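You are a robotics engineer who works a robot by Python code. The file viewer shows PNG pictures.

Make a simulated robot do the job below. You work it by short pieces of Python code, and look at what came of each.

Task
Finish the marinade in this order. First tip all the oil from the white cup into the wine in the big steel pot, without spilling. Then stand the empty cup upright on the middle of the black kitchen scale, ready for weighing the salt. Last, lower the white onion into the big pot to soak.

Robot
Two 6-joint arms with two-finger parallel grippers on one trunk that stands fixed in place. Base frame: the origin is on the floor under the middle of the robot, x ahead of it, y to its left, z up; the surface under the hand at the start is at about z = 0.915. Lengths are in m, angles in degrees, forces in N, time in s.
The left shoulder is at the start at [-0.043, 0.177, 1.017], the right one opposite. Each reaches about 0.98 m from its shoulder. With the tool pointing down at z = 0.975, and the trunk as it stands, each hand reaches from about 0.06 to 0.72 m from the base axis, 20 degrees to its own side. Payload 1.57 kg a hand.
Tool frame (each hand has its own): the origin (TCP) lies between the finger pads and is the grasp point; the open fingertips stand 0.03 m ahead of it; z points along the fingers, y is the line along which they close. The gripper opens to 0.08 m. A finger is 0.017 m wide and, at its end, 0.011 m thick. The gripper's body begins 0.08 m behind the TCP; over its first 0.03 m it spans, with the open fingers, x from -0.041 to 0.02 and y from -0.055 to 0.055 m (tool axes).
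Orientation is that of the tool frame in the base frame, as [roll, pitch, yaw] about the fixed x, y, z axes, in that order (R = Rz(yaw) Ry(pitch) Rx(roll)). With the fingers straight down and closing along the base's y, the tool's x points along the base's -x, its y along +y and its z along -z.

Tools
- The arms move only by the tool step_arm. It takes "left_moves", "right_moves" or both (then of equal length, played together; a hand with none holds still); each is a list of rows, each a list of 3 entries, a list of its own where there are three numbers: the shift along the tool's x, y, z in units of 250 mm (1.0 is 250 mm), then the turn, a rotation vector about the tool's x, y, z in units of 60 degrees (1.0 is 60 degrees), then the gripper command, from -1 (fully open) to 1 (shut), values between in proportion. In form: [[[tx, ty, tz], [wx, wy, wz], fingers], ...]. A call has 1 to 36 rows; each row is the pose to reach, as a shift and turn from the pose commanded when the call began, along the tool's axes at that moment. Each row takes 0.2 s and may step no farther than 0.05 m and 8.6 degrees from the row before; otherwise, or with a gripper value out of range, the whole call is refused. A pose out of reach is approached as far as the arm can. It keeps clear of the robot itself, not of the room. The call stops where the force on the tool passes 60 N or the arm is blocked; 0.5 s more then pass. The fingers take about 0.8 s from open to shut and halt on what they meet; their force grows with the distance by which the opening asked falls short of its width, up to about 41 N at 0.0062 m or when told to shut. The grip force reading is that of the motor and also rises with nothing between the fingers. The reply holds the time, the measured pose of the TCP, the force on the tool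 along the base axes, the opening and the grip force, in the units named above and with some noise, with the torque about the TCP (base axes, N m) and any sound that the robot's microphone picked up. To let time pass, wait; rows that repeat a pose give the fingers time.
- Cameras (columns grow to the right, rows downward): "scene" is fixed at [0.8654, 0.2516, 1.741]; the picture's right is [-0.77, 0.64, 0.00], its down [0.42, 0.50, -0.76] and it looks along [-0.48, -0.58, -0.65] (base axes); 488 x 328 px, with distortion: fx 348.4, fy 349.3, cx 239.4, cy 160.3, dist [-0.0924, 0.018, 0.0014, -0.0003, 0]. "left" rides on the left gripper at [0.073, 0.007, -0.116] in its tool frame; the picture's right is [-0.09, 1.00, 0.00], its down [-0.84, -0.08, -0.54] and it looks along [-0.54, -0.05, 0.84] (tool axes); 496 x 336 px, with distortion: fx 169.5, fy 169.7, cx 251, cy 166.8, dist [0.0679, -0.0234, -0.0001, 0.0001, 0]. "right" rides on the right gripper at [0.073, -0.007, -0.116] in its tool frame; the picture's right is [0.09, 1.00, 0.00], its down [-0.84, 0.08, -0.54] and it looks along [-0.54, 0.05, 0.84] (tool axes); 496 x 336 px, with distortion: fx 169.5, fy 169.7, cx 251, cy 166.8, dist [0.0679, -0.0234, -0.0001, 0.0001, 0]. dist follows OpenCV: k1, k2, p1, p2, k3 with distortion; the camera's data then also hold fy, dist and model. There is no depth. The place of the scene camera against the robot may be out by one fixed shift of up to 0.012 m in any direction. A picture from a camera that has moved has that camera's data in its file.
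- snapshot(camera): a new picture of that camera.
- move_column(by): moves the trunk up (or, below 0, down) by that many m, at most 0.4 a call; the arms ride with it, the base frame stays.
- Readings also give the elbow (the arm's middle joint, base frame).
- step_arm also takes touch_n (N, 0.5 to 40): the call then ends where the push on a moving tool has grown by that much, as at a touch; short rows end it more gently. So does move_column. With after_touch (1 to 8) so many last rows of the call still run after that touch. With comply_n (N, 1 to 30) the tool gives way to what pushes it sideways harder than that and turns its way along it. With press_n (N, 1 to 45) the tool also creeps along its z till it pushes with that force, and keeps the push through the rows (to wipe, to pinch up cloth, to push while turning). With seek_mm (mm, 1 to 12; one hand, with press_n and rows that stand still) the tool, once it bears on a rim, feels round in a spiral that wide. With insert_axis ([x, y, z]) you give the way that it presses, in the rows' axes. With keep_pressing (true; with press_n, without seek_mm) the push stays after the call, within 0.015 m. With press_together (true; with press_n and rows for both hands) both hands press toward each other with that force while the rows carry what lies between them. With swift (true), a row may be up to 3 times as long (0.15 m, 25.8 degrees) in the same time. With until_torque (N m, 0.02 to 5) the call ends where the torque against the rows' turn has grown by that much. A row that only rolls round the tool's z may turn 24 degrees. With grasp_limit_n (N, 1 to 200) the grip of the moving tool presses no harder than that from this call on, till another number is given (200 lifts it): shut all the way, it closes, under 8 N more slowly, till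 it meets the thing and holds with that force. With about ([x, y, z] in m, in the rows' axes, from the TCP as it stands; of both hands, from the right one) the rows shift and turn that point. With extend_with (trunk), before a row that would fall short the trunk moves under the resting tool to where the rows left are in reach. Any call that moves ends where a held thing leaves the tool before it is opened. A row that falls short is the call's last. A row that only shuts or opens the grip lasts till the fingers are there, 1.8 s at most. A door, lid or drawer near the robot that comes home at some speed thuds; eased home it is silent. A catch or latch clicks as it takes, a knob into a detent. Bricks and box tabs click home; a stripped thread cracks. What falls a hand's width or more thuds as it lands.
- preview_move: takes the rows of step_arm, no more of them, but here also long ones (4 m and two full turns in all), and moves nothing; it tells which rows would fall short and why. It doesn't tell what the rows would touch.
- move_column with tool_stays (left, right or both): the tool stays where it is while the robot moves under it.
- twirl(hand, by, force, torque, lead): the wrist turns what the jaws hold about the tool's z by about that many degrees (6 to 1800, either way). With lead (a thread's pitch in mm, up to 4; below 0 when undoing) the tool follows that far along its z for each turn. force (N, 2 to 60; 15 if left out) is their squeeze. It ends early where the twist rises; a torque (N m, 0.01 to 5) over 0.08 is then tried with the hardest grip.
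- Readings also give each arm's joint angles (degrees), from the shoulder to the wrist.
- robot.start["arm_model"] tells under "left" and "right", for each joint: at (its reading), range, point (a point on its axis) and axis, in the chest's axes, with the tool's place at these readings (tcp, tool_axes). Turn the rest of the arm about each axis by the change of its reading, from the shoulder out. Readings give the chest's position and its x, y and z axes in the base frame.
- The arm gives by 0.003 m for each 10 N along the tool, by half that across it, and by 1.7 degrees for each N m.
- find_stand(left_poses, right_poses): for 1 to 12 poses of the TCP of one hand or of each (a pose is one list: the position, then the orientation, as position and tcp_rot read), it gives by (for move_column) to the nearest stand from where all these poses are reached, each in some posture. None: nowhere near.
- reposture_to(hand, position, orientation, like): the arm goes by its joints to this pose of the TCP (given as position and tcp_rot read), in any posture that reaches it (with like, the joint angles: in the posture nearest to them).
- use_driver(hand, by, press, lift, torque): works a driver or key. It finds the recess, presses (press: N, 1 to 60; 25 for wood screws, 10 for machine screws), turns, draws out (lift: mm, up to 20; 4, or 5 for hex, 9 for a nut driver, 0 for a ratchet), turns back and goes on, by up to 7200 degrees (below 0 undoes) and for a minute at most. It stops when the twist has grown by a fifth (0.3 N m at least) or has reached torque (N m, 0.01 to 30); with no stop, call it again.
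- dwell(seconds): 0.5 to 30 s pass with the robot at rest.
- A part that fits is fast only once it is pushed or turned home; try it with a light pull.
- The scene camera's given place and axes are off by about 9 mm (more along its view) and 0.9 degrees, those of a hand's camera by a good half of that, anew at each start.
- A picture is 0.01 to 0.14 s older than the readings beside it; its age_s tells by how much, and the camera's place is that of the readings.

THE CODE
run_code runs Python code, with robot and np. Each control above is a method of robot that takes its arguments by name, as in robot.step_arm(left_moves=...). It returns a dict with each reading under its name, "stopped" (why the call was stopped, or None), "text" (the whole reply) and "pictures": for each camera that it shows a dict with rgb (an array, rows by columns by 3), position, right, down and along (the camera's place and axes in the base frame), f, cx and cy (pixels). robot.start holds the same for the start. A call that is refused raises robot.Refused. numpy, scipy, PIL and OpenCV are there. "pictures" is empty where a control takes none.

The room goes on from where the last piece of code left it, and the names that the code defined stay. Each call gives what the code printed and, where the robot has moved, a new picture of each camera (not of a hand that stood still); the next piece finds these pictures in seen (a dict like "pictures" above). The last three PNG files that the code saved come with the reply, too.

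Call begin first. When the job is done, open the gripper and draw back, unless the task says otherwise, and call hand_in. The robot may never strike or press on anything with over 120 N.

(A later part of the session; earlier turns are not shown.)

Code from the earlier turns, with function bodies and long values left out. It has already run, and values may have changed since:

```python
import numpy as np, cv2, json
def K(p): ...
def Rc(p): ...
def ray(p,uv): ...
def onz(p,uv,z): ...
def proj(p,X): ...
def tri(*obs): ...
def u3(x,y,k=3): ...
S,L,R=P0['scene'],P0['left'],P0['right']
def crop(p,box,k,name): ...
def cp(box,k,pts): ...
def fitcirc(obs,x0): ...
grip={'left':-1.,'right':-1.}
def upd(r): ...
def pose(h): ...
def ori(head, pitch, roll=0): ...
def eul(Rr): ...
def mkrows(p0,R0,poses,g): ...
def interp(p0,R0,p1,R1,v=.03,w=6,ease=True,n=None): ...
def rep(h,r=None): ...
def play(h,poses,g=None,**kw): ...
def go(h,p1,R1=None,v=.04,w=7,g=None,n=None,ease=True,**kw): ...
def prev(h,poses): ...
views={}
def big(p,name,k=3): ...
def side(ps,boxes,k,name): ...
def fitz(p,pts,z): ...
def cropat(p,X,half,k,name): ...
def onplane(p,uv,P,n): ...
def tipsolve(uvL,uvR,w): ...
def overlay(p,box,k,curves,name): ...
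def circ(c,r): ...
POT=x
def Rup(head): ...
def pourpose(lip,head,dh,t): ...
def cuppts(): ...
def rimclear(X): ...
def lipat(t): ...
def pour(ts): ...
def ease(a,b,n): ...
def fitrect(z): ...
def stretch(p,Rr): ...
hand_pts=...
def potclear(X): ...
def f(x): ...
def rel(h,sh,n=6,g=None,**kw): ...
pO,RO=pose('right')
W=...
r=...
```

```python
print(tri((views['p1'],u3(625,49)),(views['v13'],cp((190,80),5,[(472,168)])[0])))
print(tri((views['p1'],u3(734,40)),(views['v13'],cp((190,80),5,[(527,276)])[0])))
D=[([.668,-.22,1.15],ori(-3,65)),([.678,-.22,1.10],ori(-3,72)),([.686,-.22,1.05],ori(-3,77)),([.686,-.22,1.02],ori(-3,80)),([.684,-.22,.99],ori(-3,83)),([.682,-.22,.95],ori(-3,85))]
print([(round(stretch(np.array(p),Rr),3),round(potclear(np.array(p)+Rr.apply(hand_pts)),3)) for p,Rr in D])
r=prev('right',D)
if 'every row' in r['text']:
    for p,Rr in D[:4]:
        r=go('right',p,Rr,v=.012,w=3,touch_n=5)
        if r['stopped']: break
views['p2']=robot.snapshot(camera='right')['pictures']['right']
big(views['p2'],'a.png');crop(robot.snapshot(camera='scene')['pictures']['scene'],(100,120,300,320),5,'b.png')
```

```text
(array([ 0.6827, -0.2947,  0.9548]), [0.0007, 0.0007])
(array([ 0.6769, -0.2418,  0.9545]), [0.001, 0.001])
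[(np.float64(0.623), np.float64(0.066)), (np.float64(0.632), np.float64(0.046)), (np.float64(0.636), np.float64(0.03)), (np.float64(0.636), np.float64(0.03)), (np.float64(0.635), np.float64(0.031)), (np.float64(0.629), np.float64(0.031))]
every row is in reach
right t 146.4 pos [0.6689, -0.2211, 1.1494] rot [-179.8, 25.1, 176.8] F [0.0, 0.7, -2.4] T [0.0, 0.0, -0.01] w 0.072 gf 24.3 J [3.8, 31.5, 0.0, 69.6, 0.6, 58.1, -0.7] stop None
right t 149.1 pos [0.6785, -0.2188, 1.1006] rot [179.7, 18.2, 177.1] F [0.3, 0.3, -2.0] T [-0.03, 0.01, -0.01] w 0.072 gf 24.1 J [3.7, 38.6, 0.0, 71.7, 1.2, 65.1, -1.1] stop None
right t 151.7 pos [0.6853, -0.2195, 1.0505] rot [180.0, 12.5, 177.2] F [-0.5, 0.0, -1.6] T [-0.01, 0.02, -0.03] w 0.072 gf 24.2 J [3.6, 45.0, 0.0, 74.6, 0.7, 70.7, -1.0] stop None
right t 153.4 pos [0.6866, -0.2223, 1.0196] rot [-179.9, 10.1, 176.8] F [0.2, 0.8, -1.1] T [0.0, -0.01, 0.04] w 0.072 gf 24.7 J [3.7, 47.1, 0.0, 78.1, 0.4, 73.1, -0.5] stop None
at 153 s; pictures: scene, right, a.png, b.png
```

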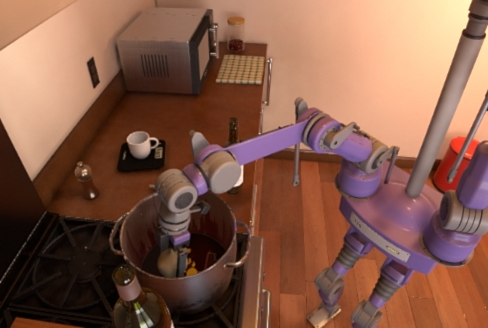

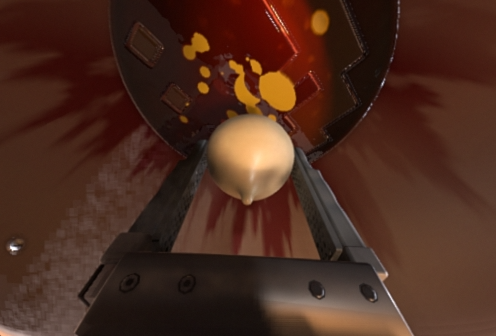

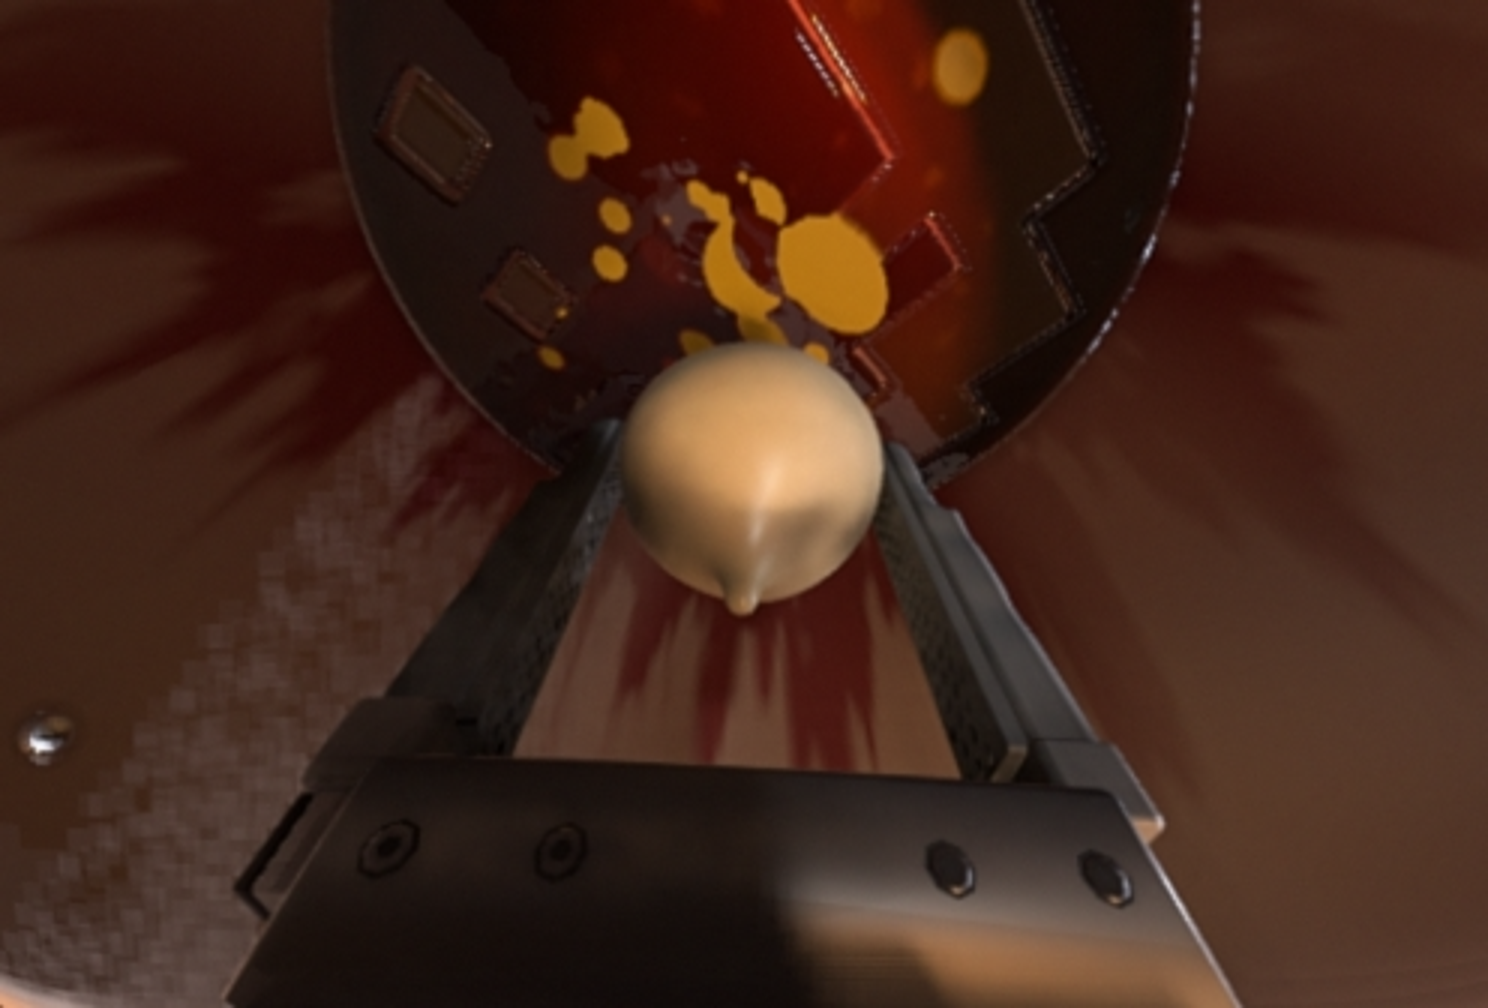

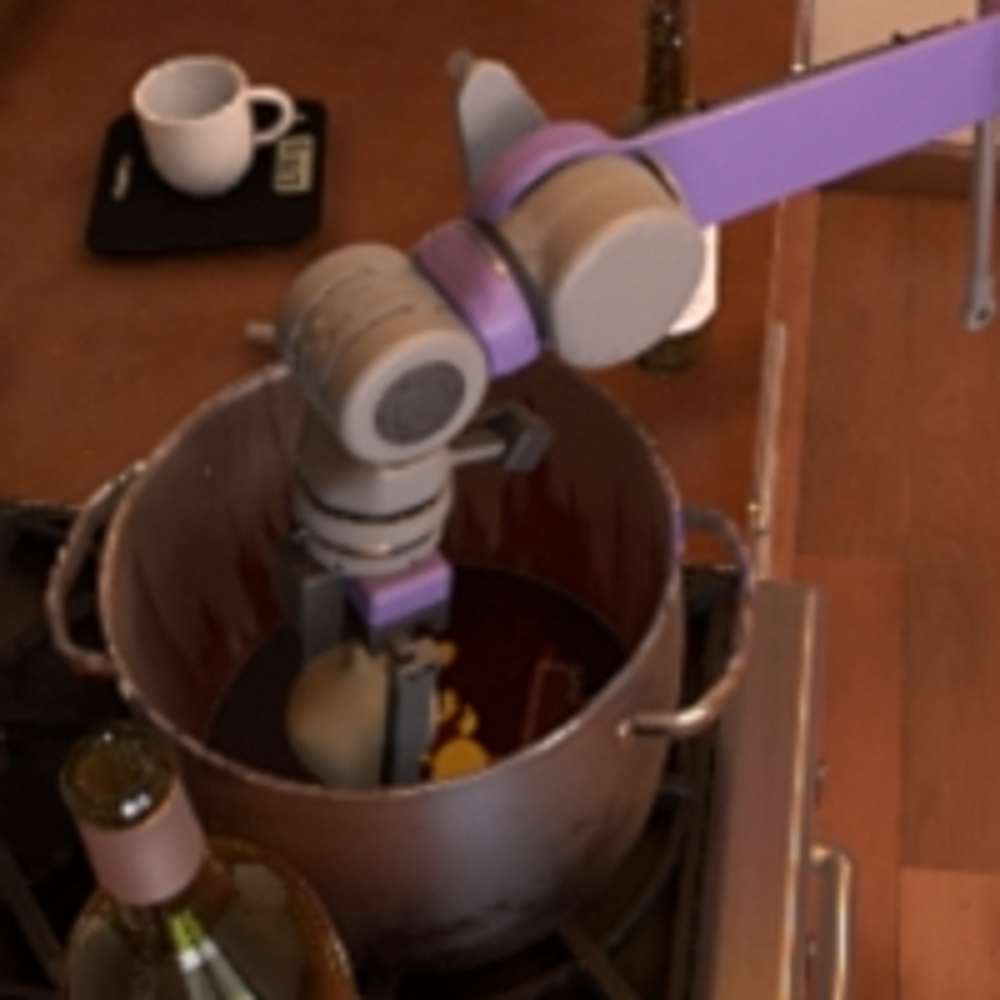

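```python
r=go('right',*D[4],v=.006,w=2,touch_n=3)
if not r['stopped']:
    r=go('right',[.683,-.22,.952],ori(-3,84),n=20,ease=False,touch_n=2.5)
r=upd(robot.dwell(seconds=1.5));print(r['right_mean force'],r['right_wrist_torque'],r['right_elbow']);rep('right')
views['p3']=robot.snapshot(camera='right')['pictures']['right']
big(views['p3'],'a.png');crop(robot.snapshot(camera='scene')['pictures']['scene'],(100,120,300,320),5,'b.png')
```

```text
right t 155.4 pos [0.6849, -0.219, 0.9896] rot [-179.9, 6.7, 177.0] F [-0.2, 0.2, -2.3] T [-0.07, 0.0, -0.01] w 0.072 gf 23.8 J [3.4, 49.9, 0.0, 80.5, 0.4, 76.4, -0.6] stop None
right t 157.8 pos [0.6844, -0.2191, 0.9765] rot [-179.9, 6.7, 177.0] F [0.6, 0.2, -0.6] T [-0.04, -0.01, -0.02] w 0.072 gf 24.3 J [3.5, 49.5, 0.0, 83.3, 0.4, 76.4, -0.6] stop stopped in row 9 (right hand): the force on the tool changed by as much as was asked; the commanded pose now lies on the row's line, as far along as the tool got
[0.02, -0.03, -1.17] [-0.03, -0.02, 0.0] [0.2442, -0.1913, 1.2072]
right t 159.4 pos [0.6845, -0.2193, 0.9765] rot [180.0, 6.7, 177.0] F [-0.4, 0.0, -1.0] T [-0.03, -0.02, 0.0] w 0.072 gf 24.2 J [3.5, 49.5, 0.0, 83.3, 0.4, 76.4, -0.6] stop None
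at 160 s; pictures: scene, right, a.png, b.png
```

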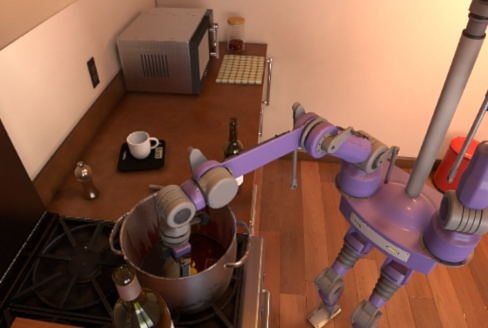

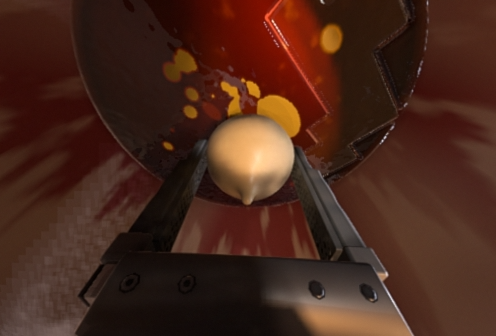

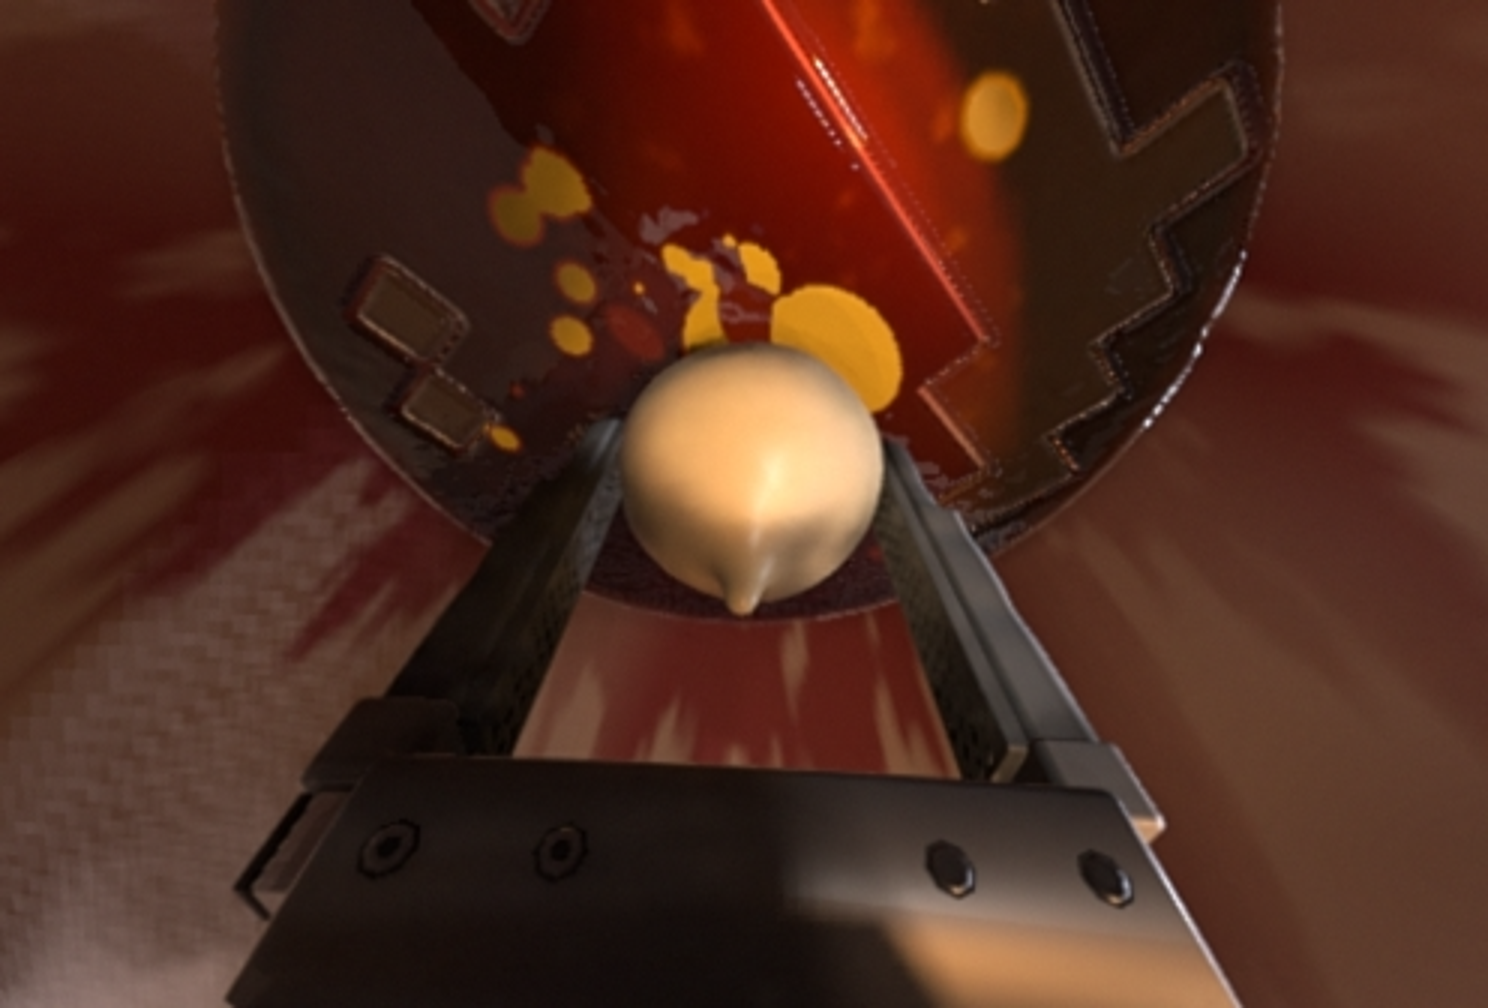

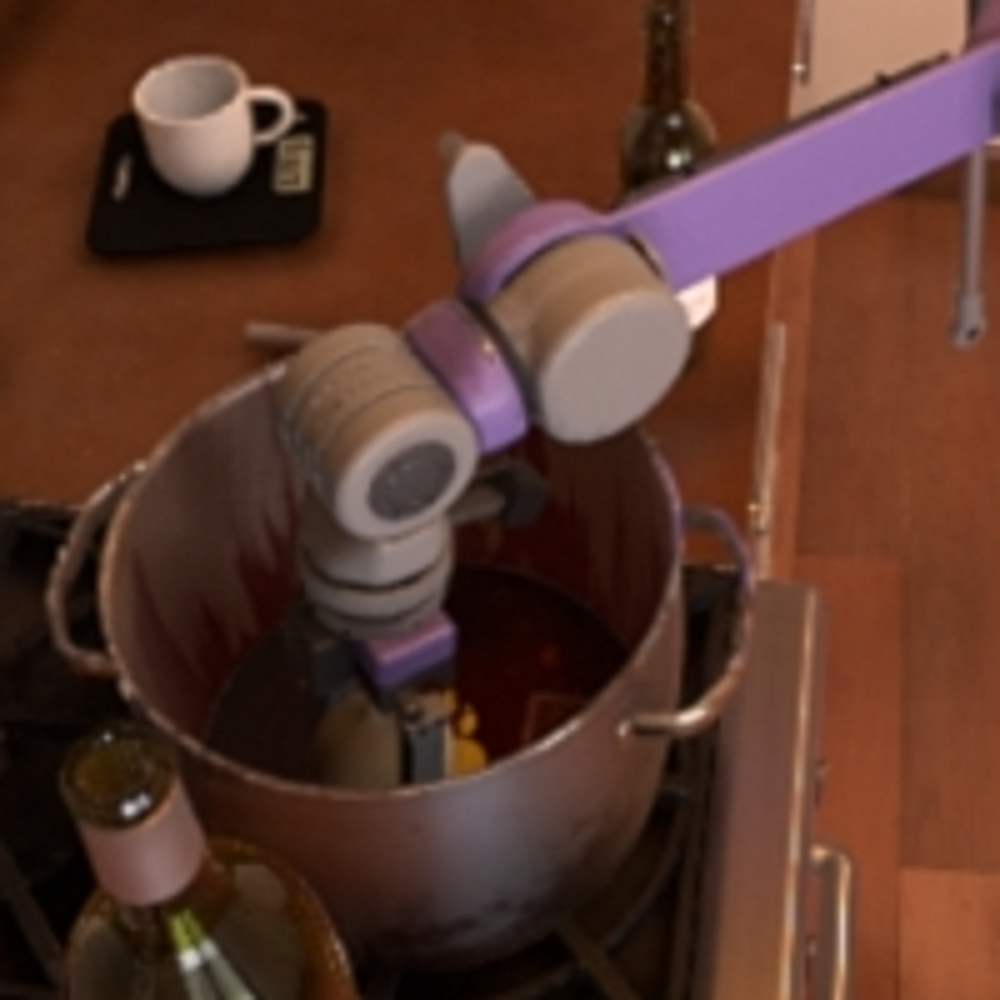

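```python
for i in range(3):
    r=rel('right',[0,0,.001],n=3,touch_n=4)
    r=upd(robot.dwell(seconds=1.5));print(r['right_mean force'],r['right_position'])
    if r['right_mean force'][2]>-.4: break
```

```text
right t 163.4 pos [0.6845, -0.2193, 0.9765] rot [180.0, 6.7, 177.0] F [0.8, -0.2, 0.7] T [-0.02, -0.01, 0.0] w 0.072 gf 24.1 J [3.5, 49.5, 0.0, 83.3, 0.4, 76.4, -0.6] stop None
[0.08, -0.27, 0.2] [0.6845, -0.2193, 0.9765]
at 165 s; pictures: scene
```

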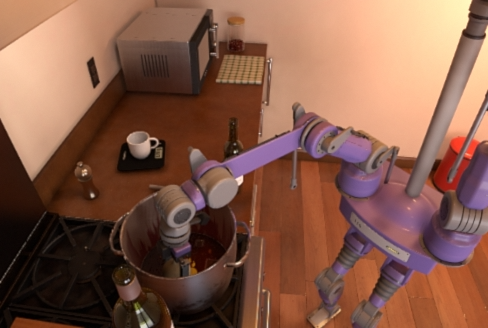

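```python
upd(robot.step_arm(right_moves=[[[0,0,0],[0,0,0],g] for g in (-.78,-.88,-1,-1,-1,-1)]));grip['right']=-1;rep('right')
rel('right',[0,0,-.025],n=8)
for p,Rr in [([.684,-.22,1.025],ori(-3,80)),D[2],D[1],D[0]]:
    r=go('right',p,Rr,v=.012,w=3,touch_n=6)
    if r['stopped']: break
    if abs(p[2]-1.10)<.001: views['p4']=robot.snapshot(camera='right')['pictures']['right']
r=upd(robot.dwell(seconds=3));print(r['right_mean force'])
big(views['p4'],'a.png')
```

```text
right t 168.9 pos [0.6832, -0.2193, 0.9753] rot [-179.9, 6.9, 177.1] F [-0.1, 0.6, 0.3] T [0.0, -0.01, 0.03] w 0.0795 gf 0.0 J [3.5, 49.4, 0.0, 83.6, 0.5, 76.3, -0.7] stop None
right t 170.9 pos [0.6803, -0.2181, 1.0026] rot [-179.9, 6.9, 177.1] F [-0.2, 1.0, 0.5] T [-0.05, 0.0, 0.01] w 0.0795 gf 0.1 J [3.5, 48.4, 0.0, 79.8, 0.4, 76.3, -0.6] stop None
right t 172.4 pos [0.6847, -0.221, 1.0228] rot [179.9, 9.8, 177.1] F [0.9, 0.4, 1.1] T [0.02, 0.01, 0.03] w 0.0795 gf 0.1 J [3.7, 47.0, 0.0, 77.4, 0.7, 73.5, -0.9] stop None
right t 174.2 pos [0.6839, -0.2202, 1.051] rot [179.7, 13.2, 176.6] F [-0.6, 0.7, -0.1] T [0.02, -0.06, 0.03] w 0.0795 gf 0.1 J [3.7, 43.9, 0.0, 75.6, 0.8, 70.1, -0.3] stop None
right t 176.8 pos [0.6802, -0.2183, 1.0989] rot [-179.9, 17.6, 177.1] F [0.6, 0.6, 0.0] T [-0.03, 0.02, 0.0] w 0.0795 gf 0.1 J [3.6, 39.6, 0.0, 70.9, 0.6, 65.7, -0.7] stop None
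right t 179.7 pos [0.6674, -0.221, 1.1507] rot [-179.8, 25.1, 177.2] F [0.5, 0.4, 0.0] T [0.0, 0.0, 0.01] w 0.0795 gf 0.0 J [3.9, 31.3, 0.0, 69.6, 0.7, 58.2, -1.0] stop None
[0.18, 0.03, -0.18]
at 183 s; pictures: scene, right, a.png
```

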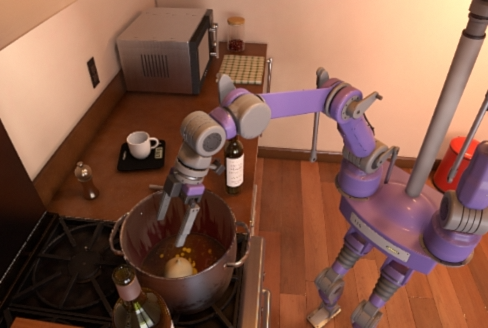

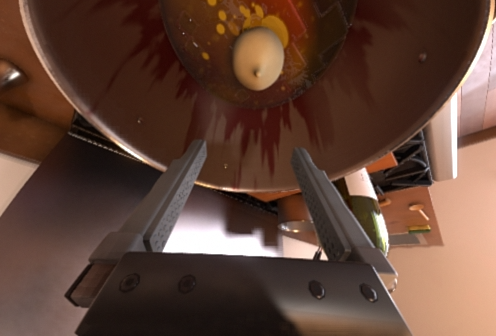

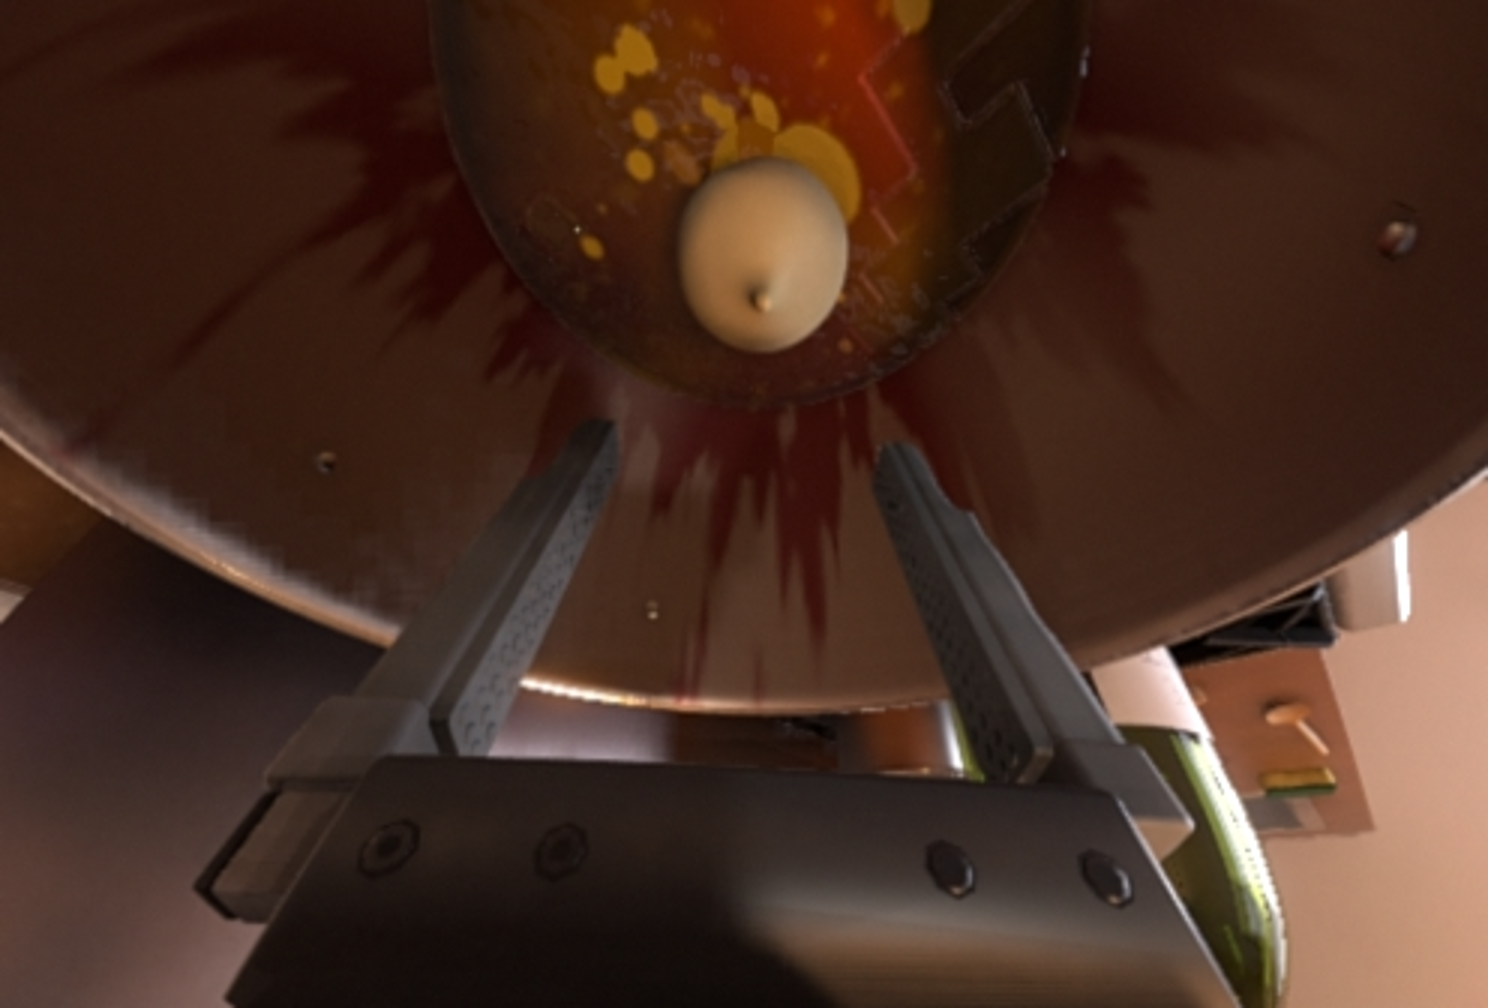

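```python
go('right',[.63,-.22,1.23],ori(-3,58),v=.025)
go('right',[.40,-.22,1.33],ori(-10,75),v=.035)
views['f1']=robot.snapshot(camera='right')['pictures']['right']
go('right',[.28,-.22,1.36],ori(-30,85),v=.035)
upd(robot.dwell(seconds=2))
Sf=robot.snapshot(camera='scene')['pictures']['scene']
side([S,Sf],[(40,20,290,328)]*2,3,'a.png')
big(views['f1'],'b.png');big(robot.snapshot(camera='right')['pictures']['right'],'c.png')
```

```text
right t 186.9 pos [0.6292, -0.2199, 1.2313] rot [-180.0, 32.0, 177.1] F [-0.1, 0.7, 0.4] T [-0.02, 0.02, 0.01] w 0.0795 gf 0.1 J [4.2, 21.2, 0.0, 63.2, 1.3, 51.2, -1.5] stop None
right t 189.6 pos [0.3981, -0.2181, 1.3272] rot [-180.0, 15.6, 169.9] F [0.4, -0.9, 1.0] T [0.01, -0.01, 0.04] w 0.0795 gf 0.1 J [5.7, -1.0, 0.0, 45.8, -0.5, 67.8, 4.6] stop None
right t 191.4 pos [0.2808, -0.2201, 1.3621] rot [-179.9, 4.6, 149.8] F [0.0, -0.3, 1.0] T [0.01, 0.02, -0.01] w 0.0795 gf 0.2 J [8.2, -7.4, 0.0, 36.0, -0.8, 79.2, 22.1] stop None
at 195 s; pictures: scene, right, a.png, b.png, c.png
```

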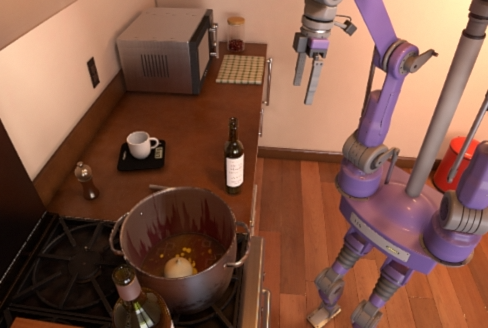

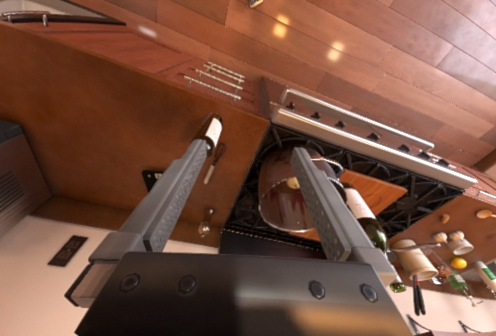

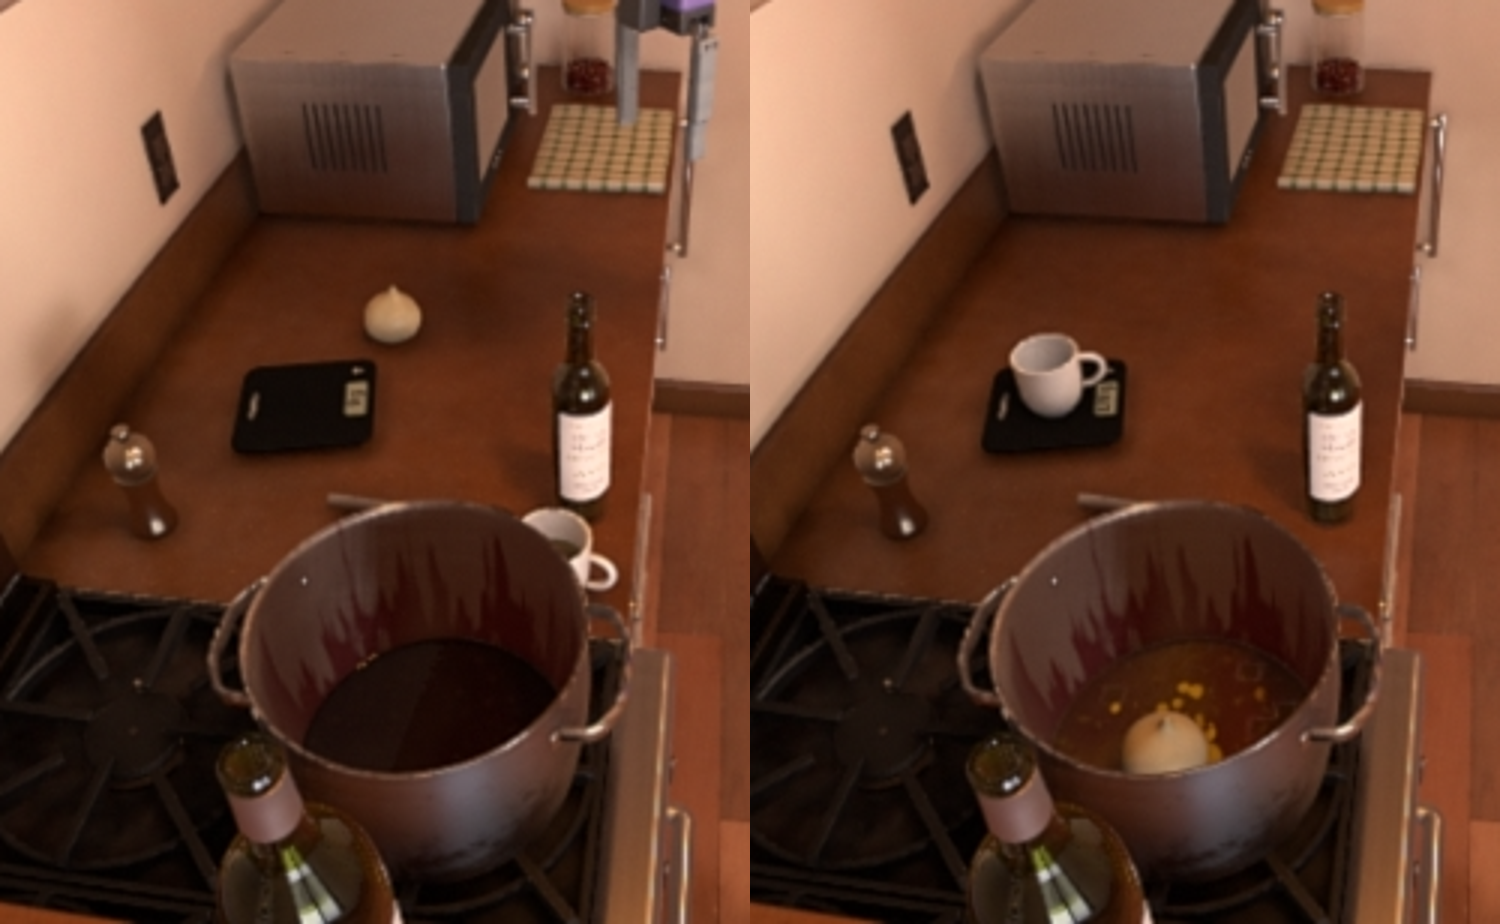

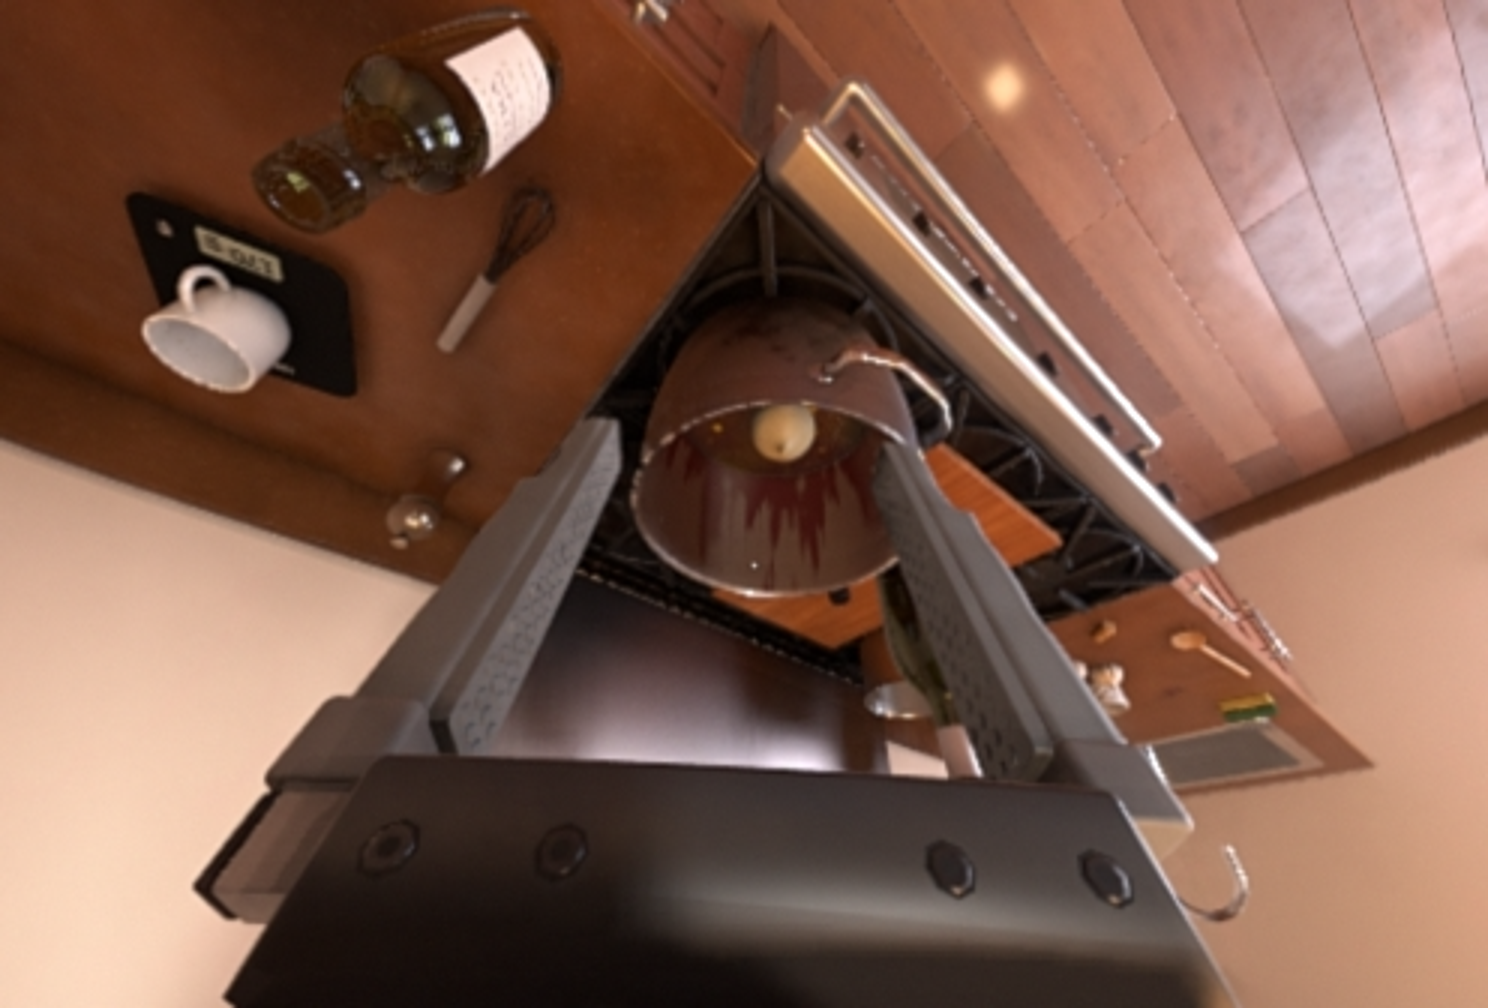

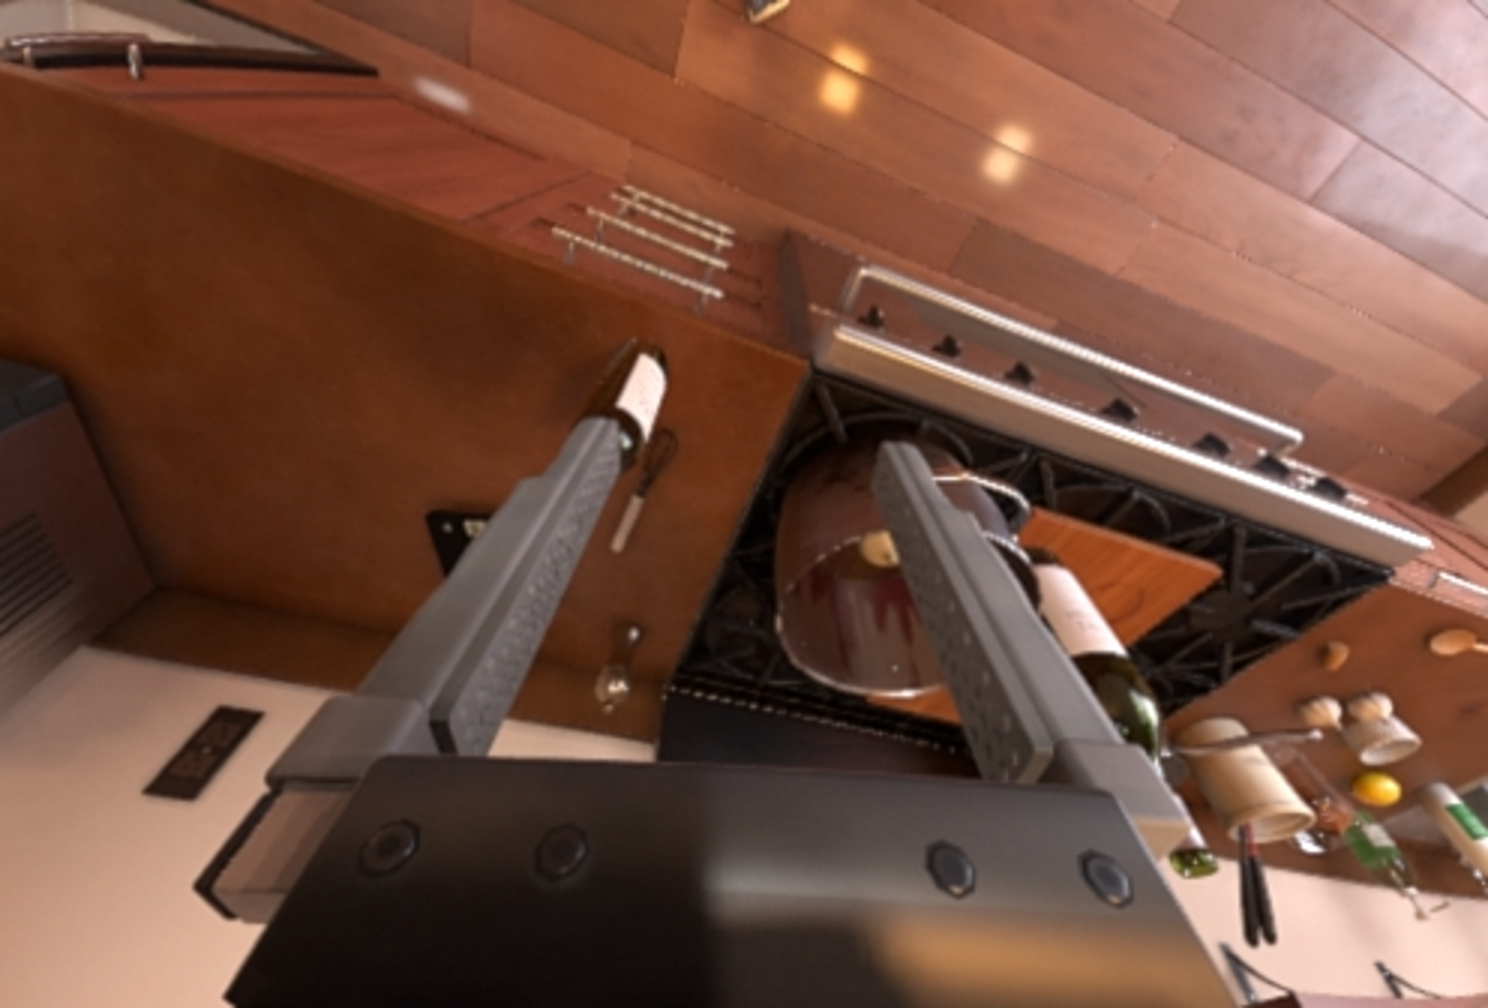

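Request:
hand_in()

```text
Handed in.
```

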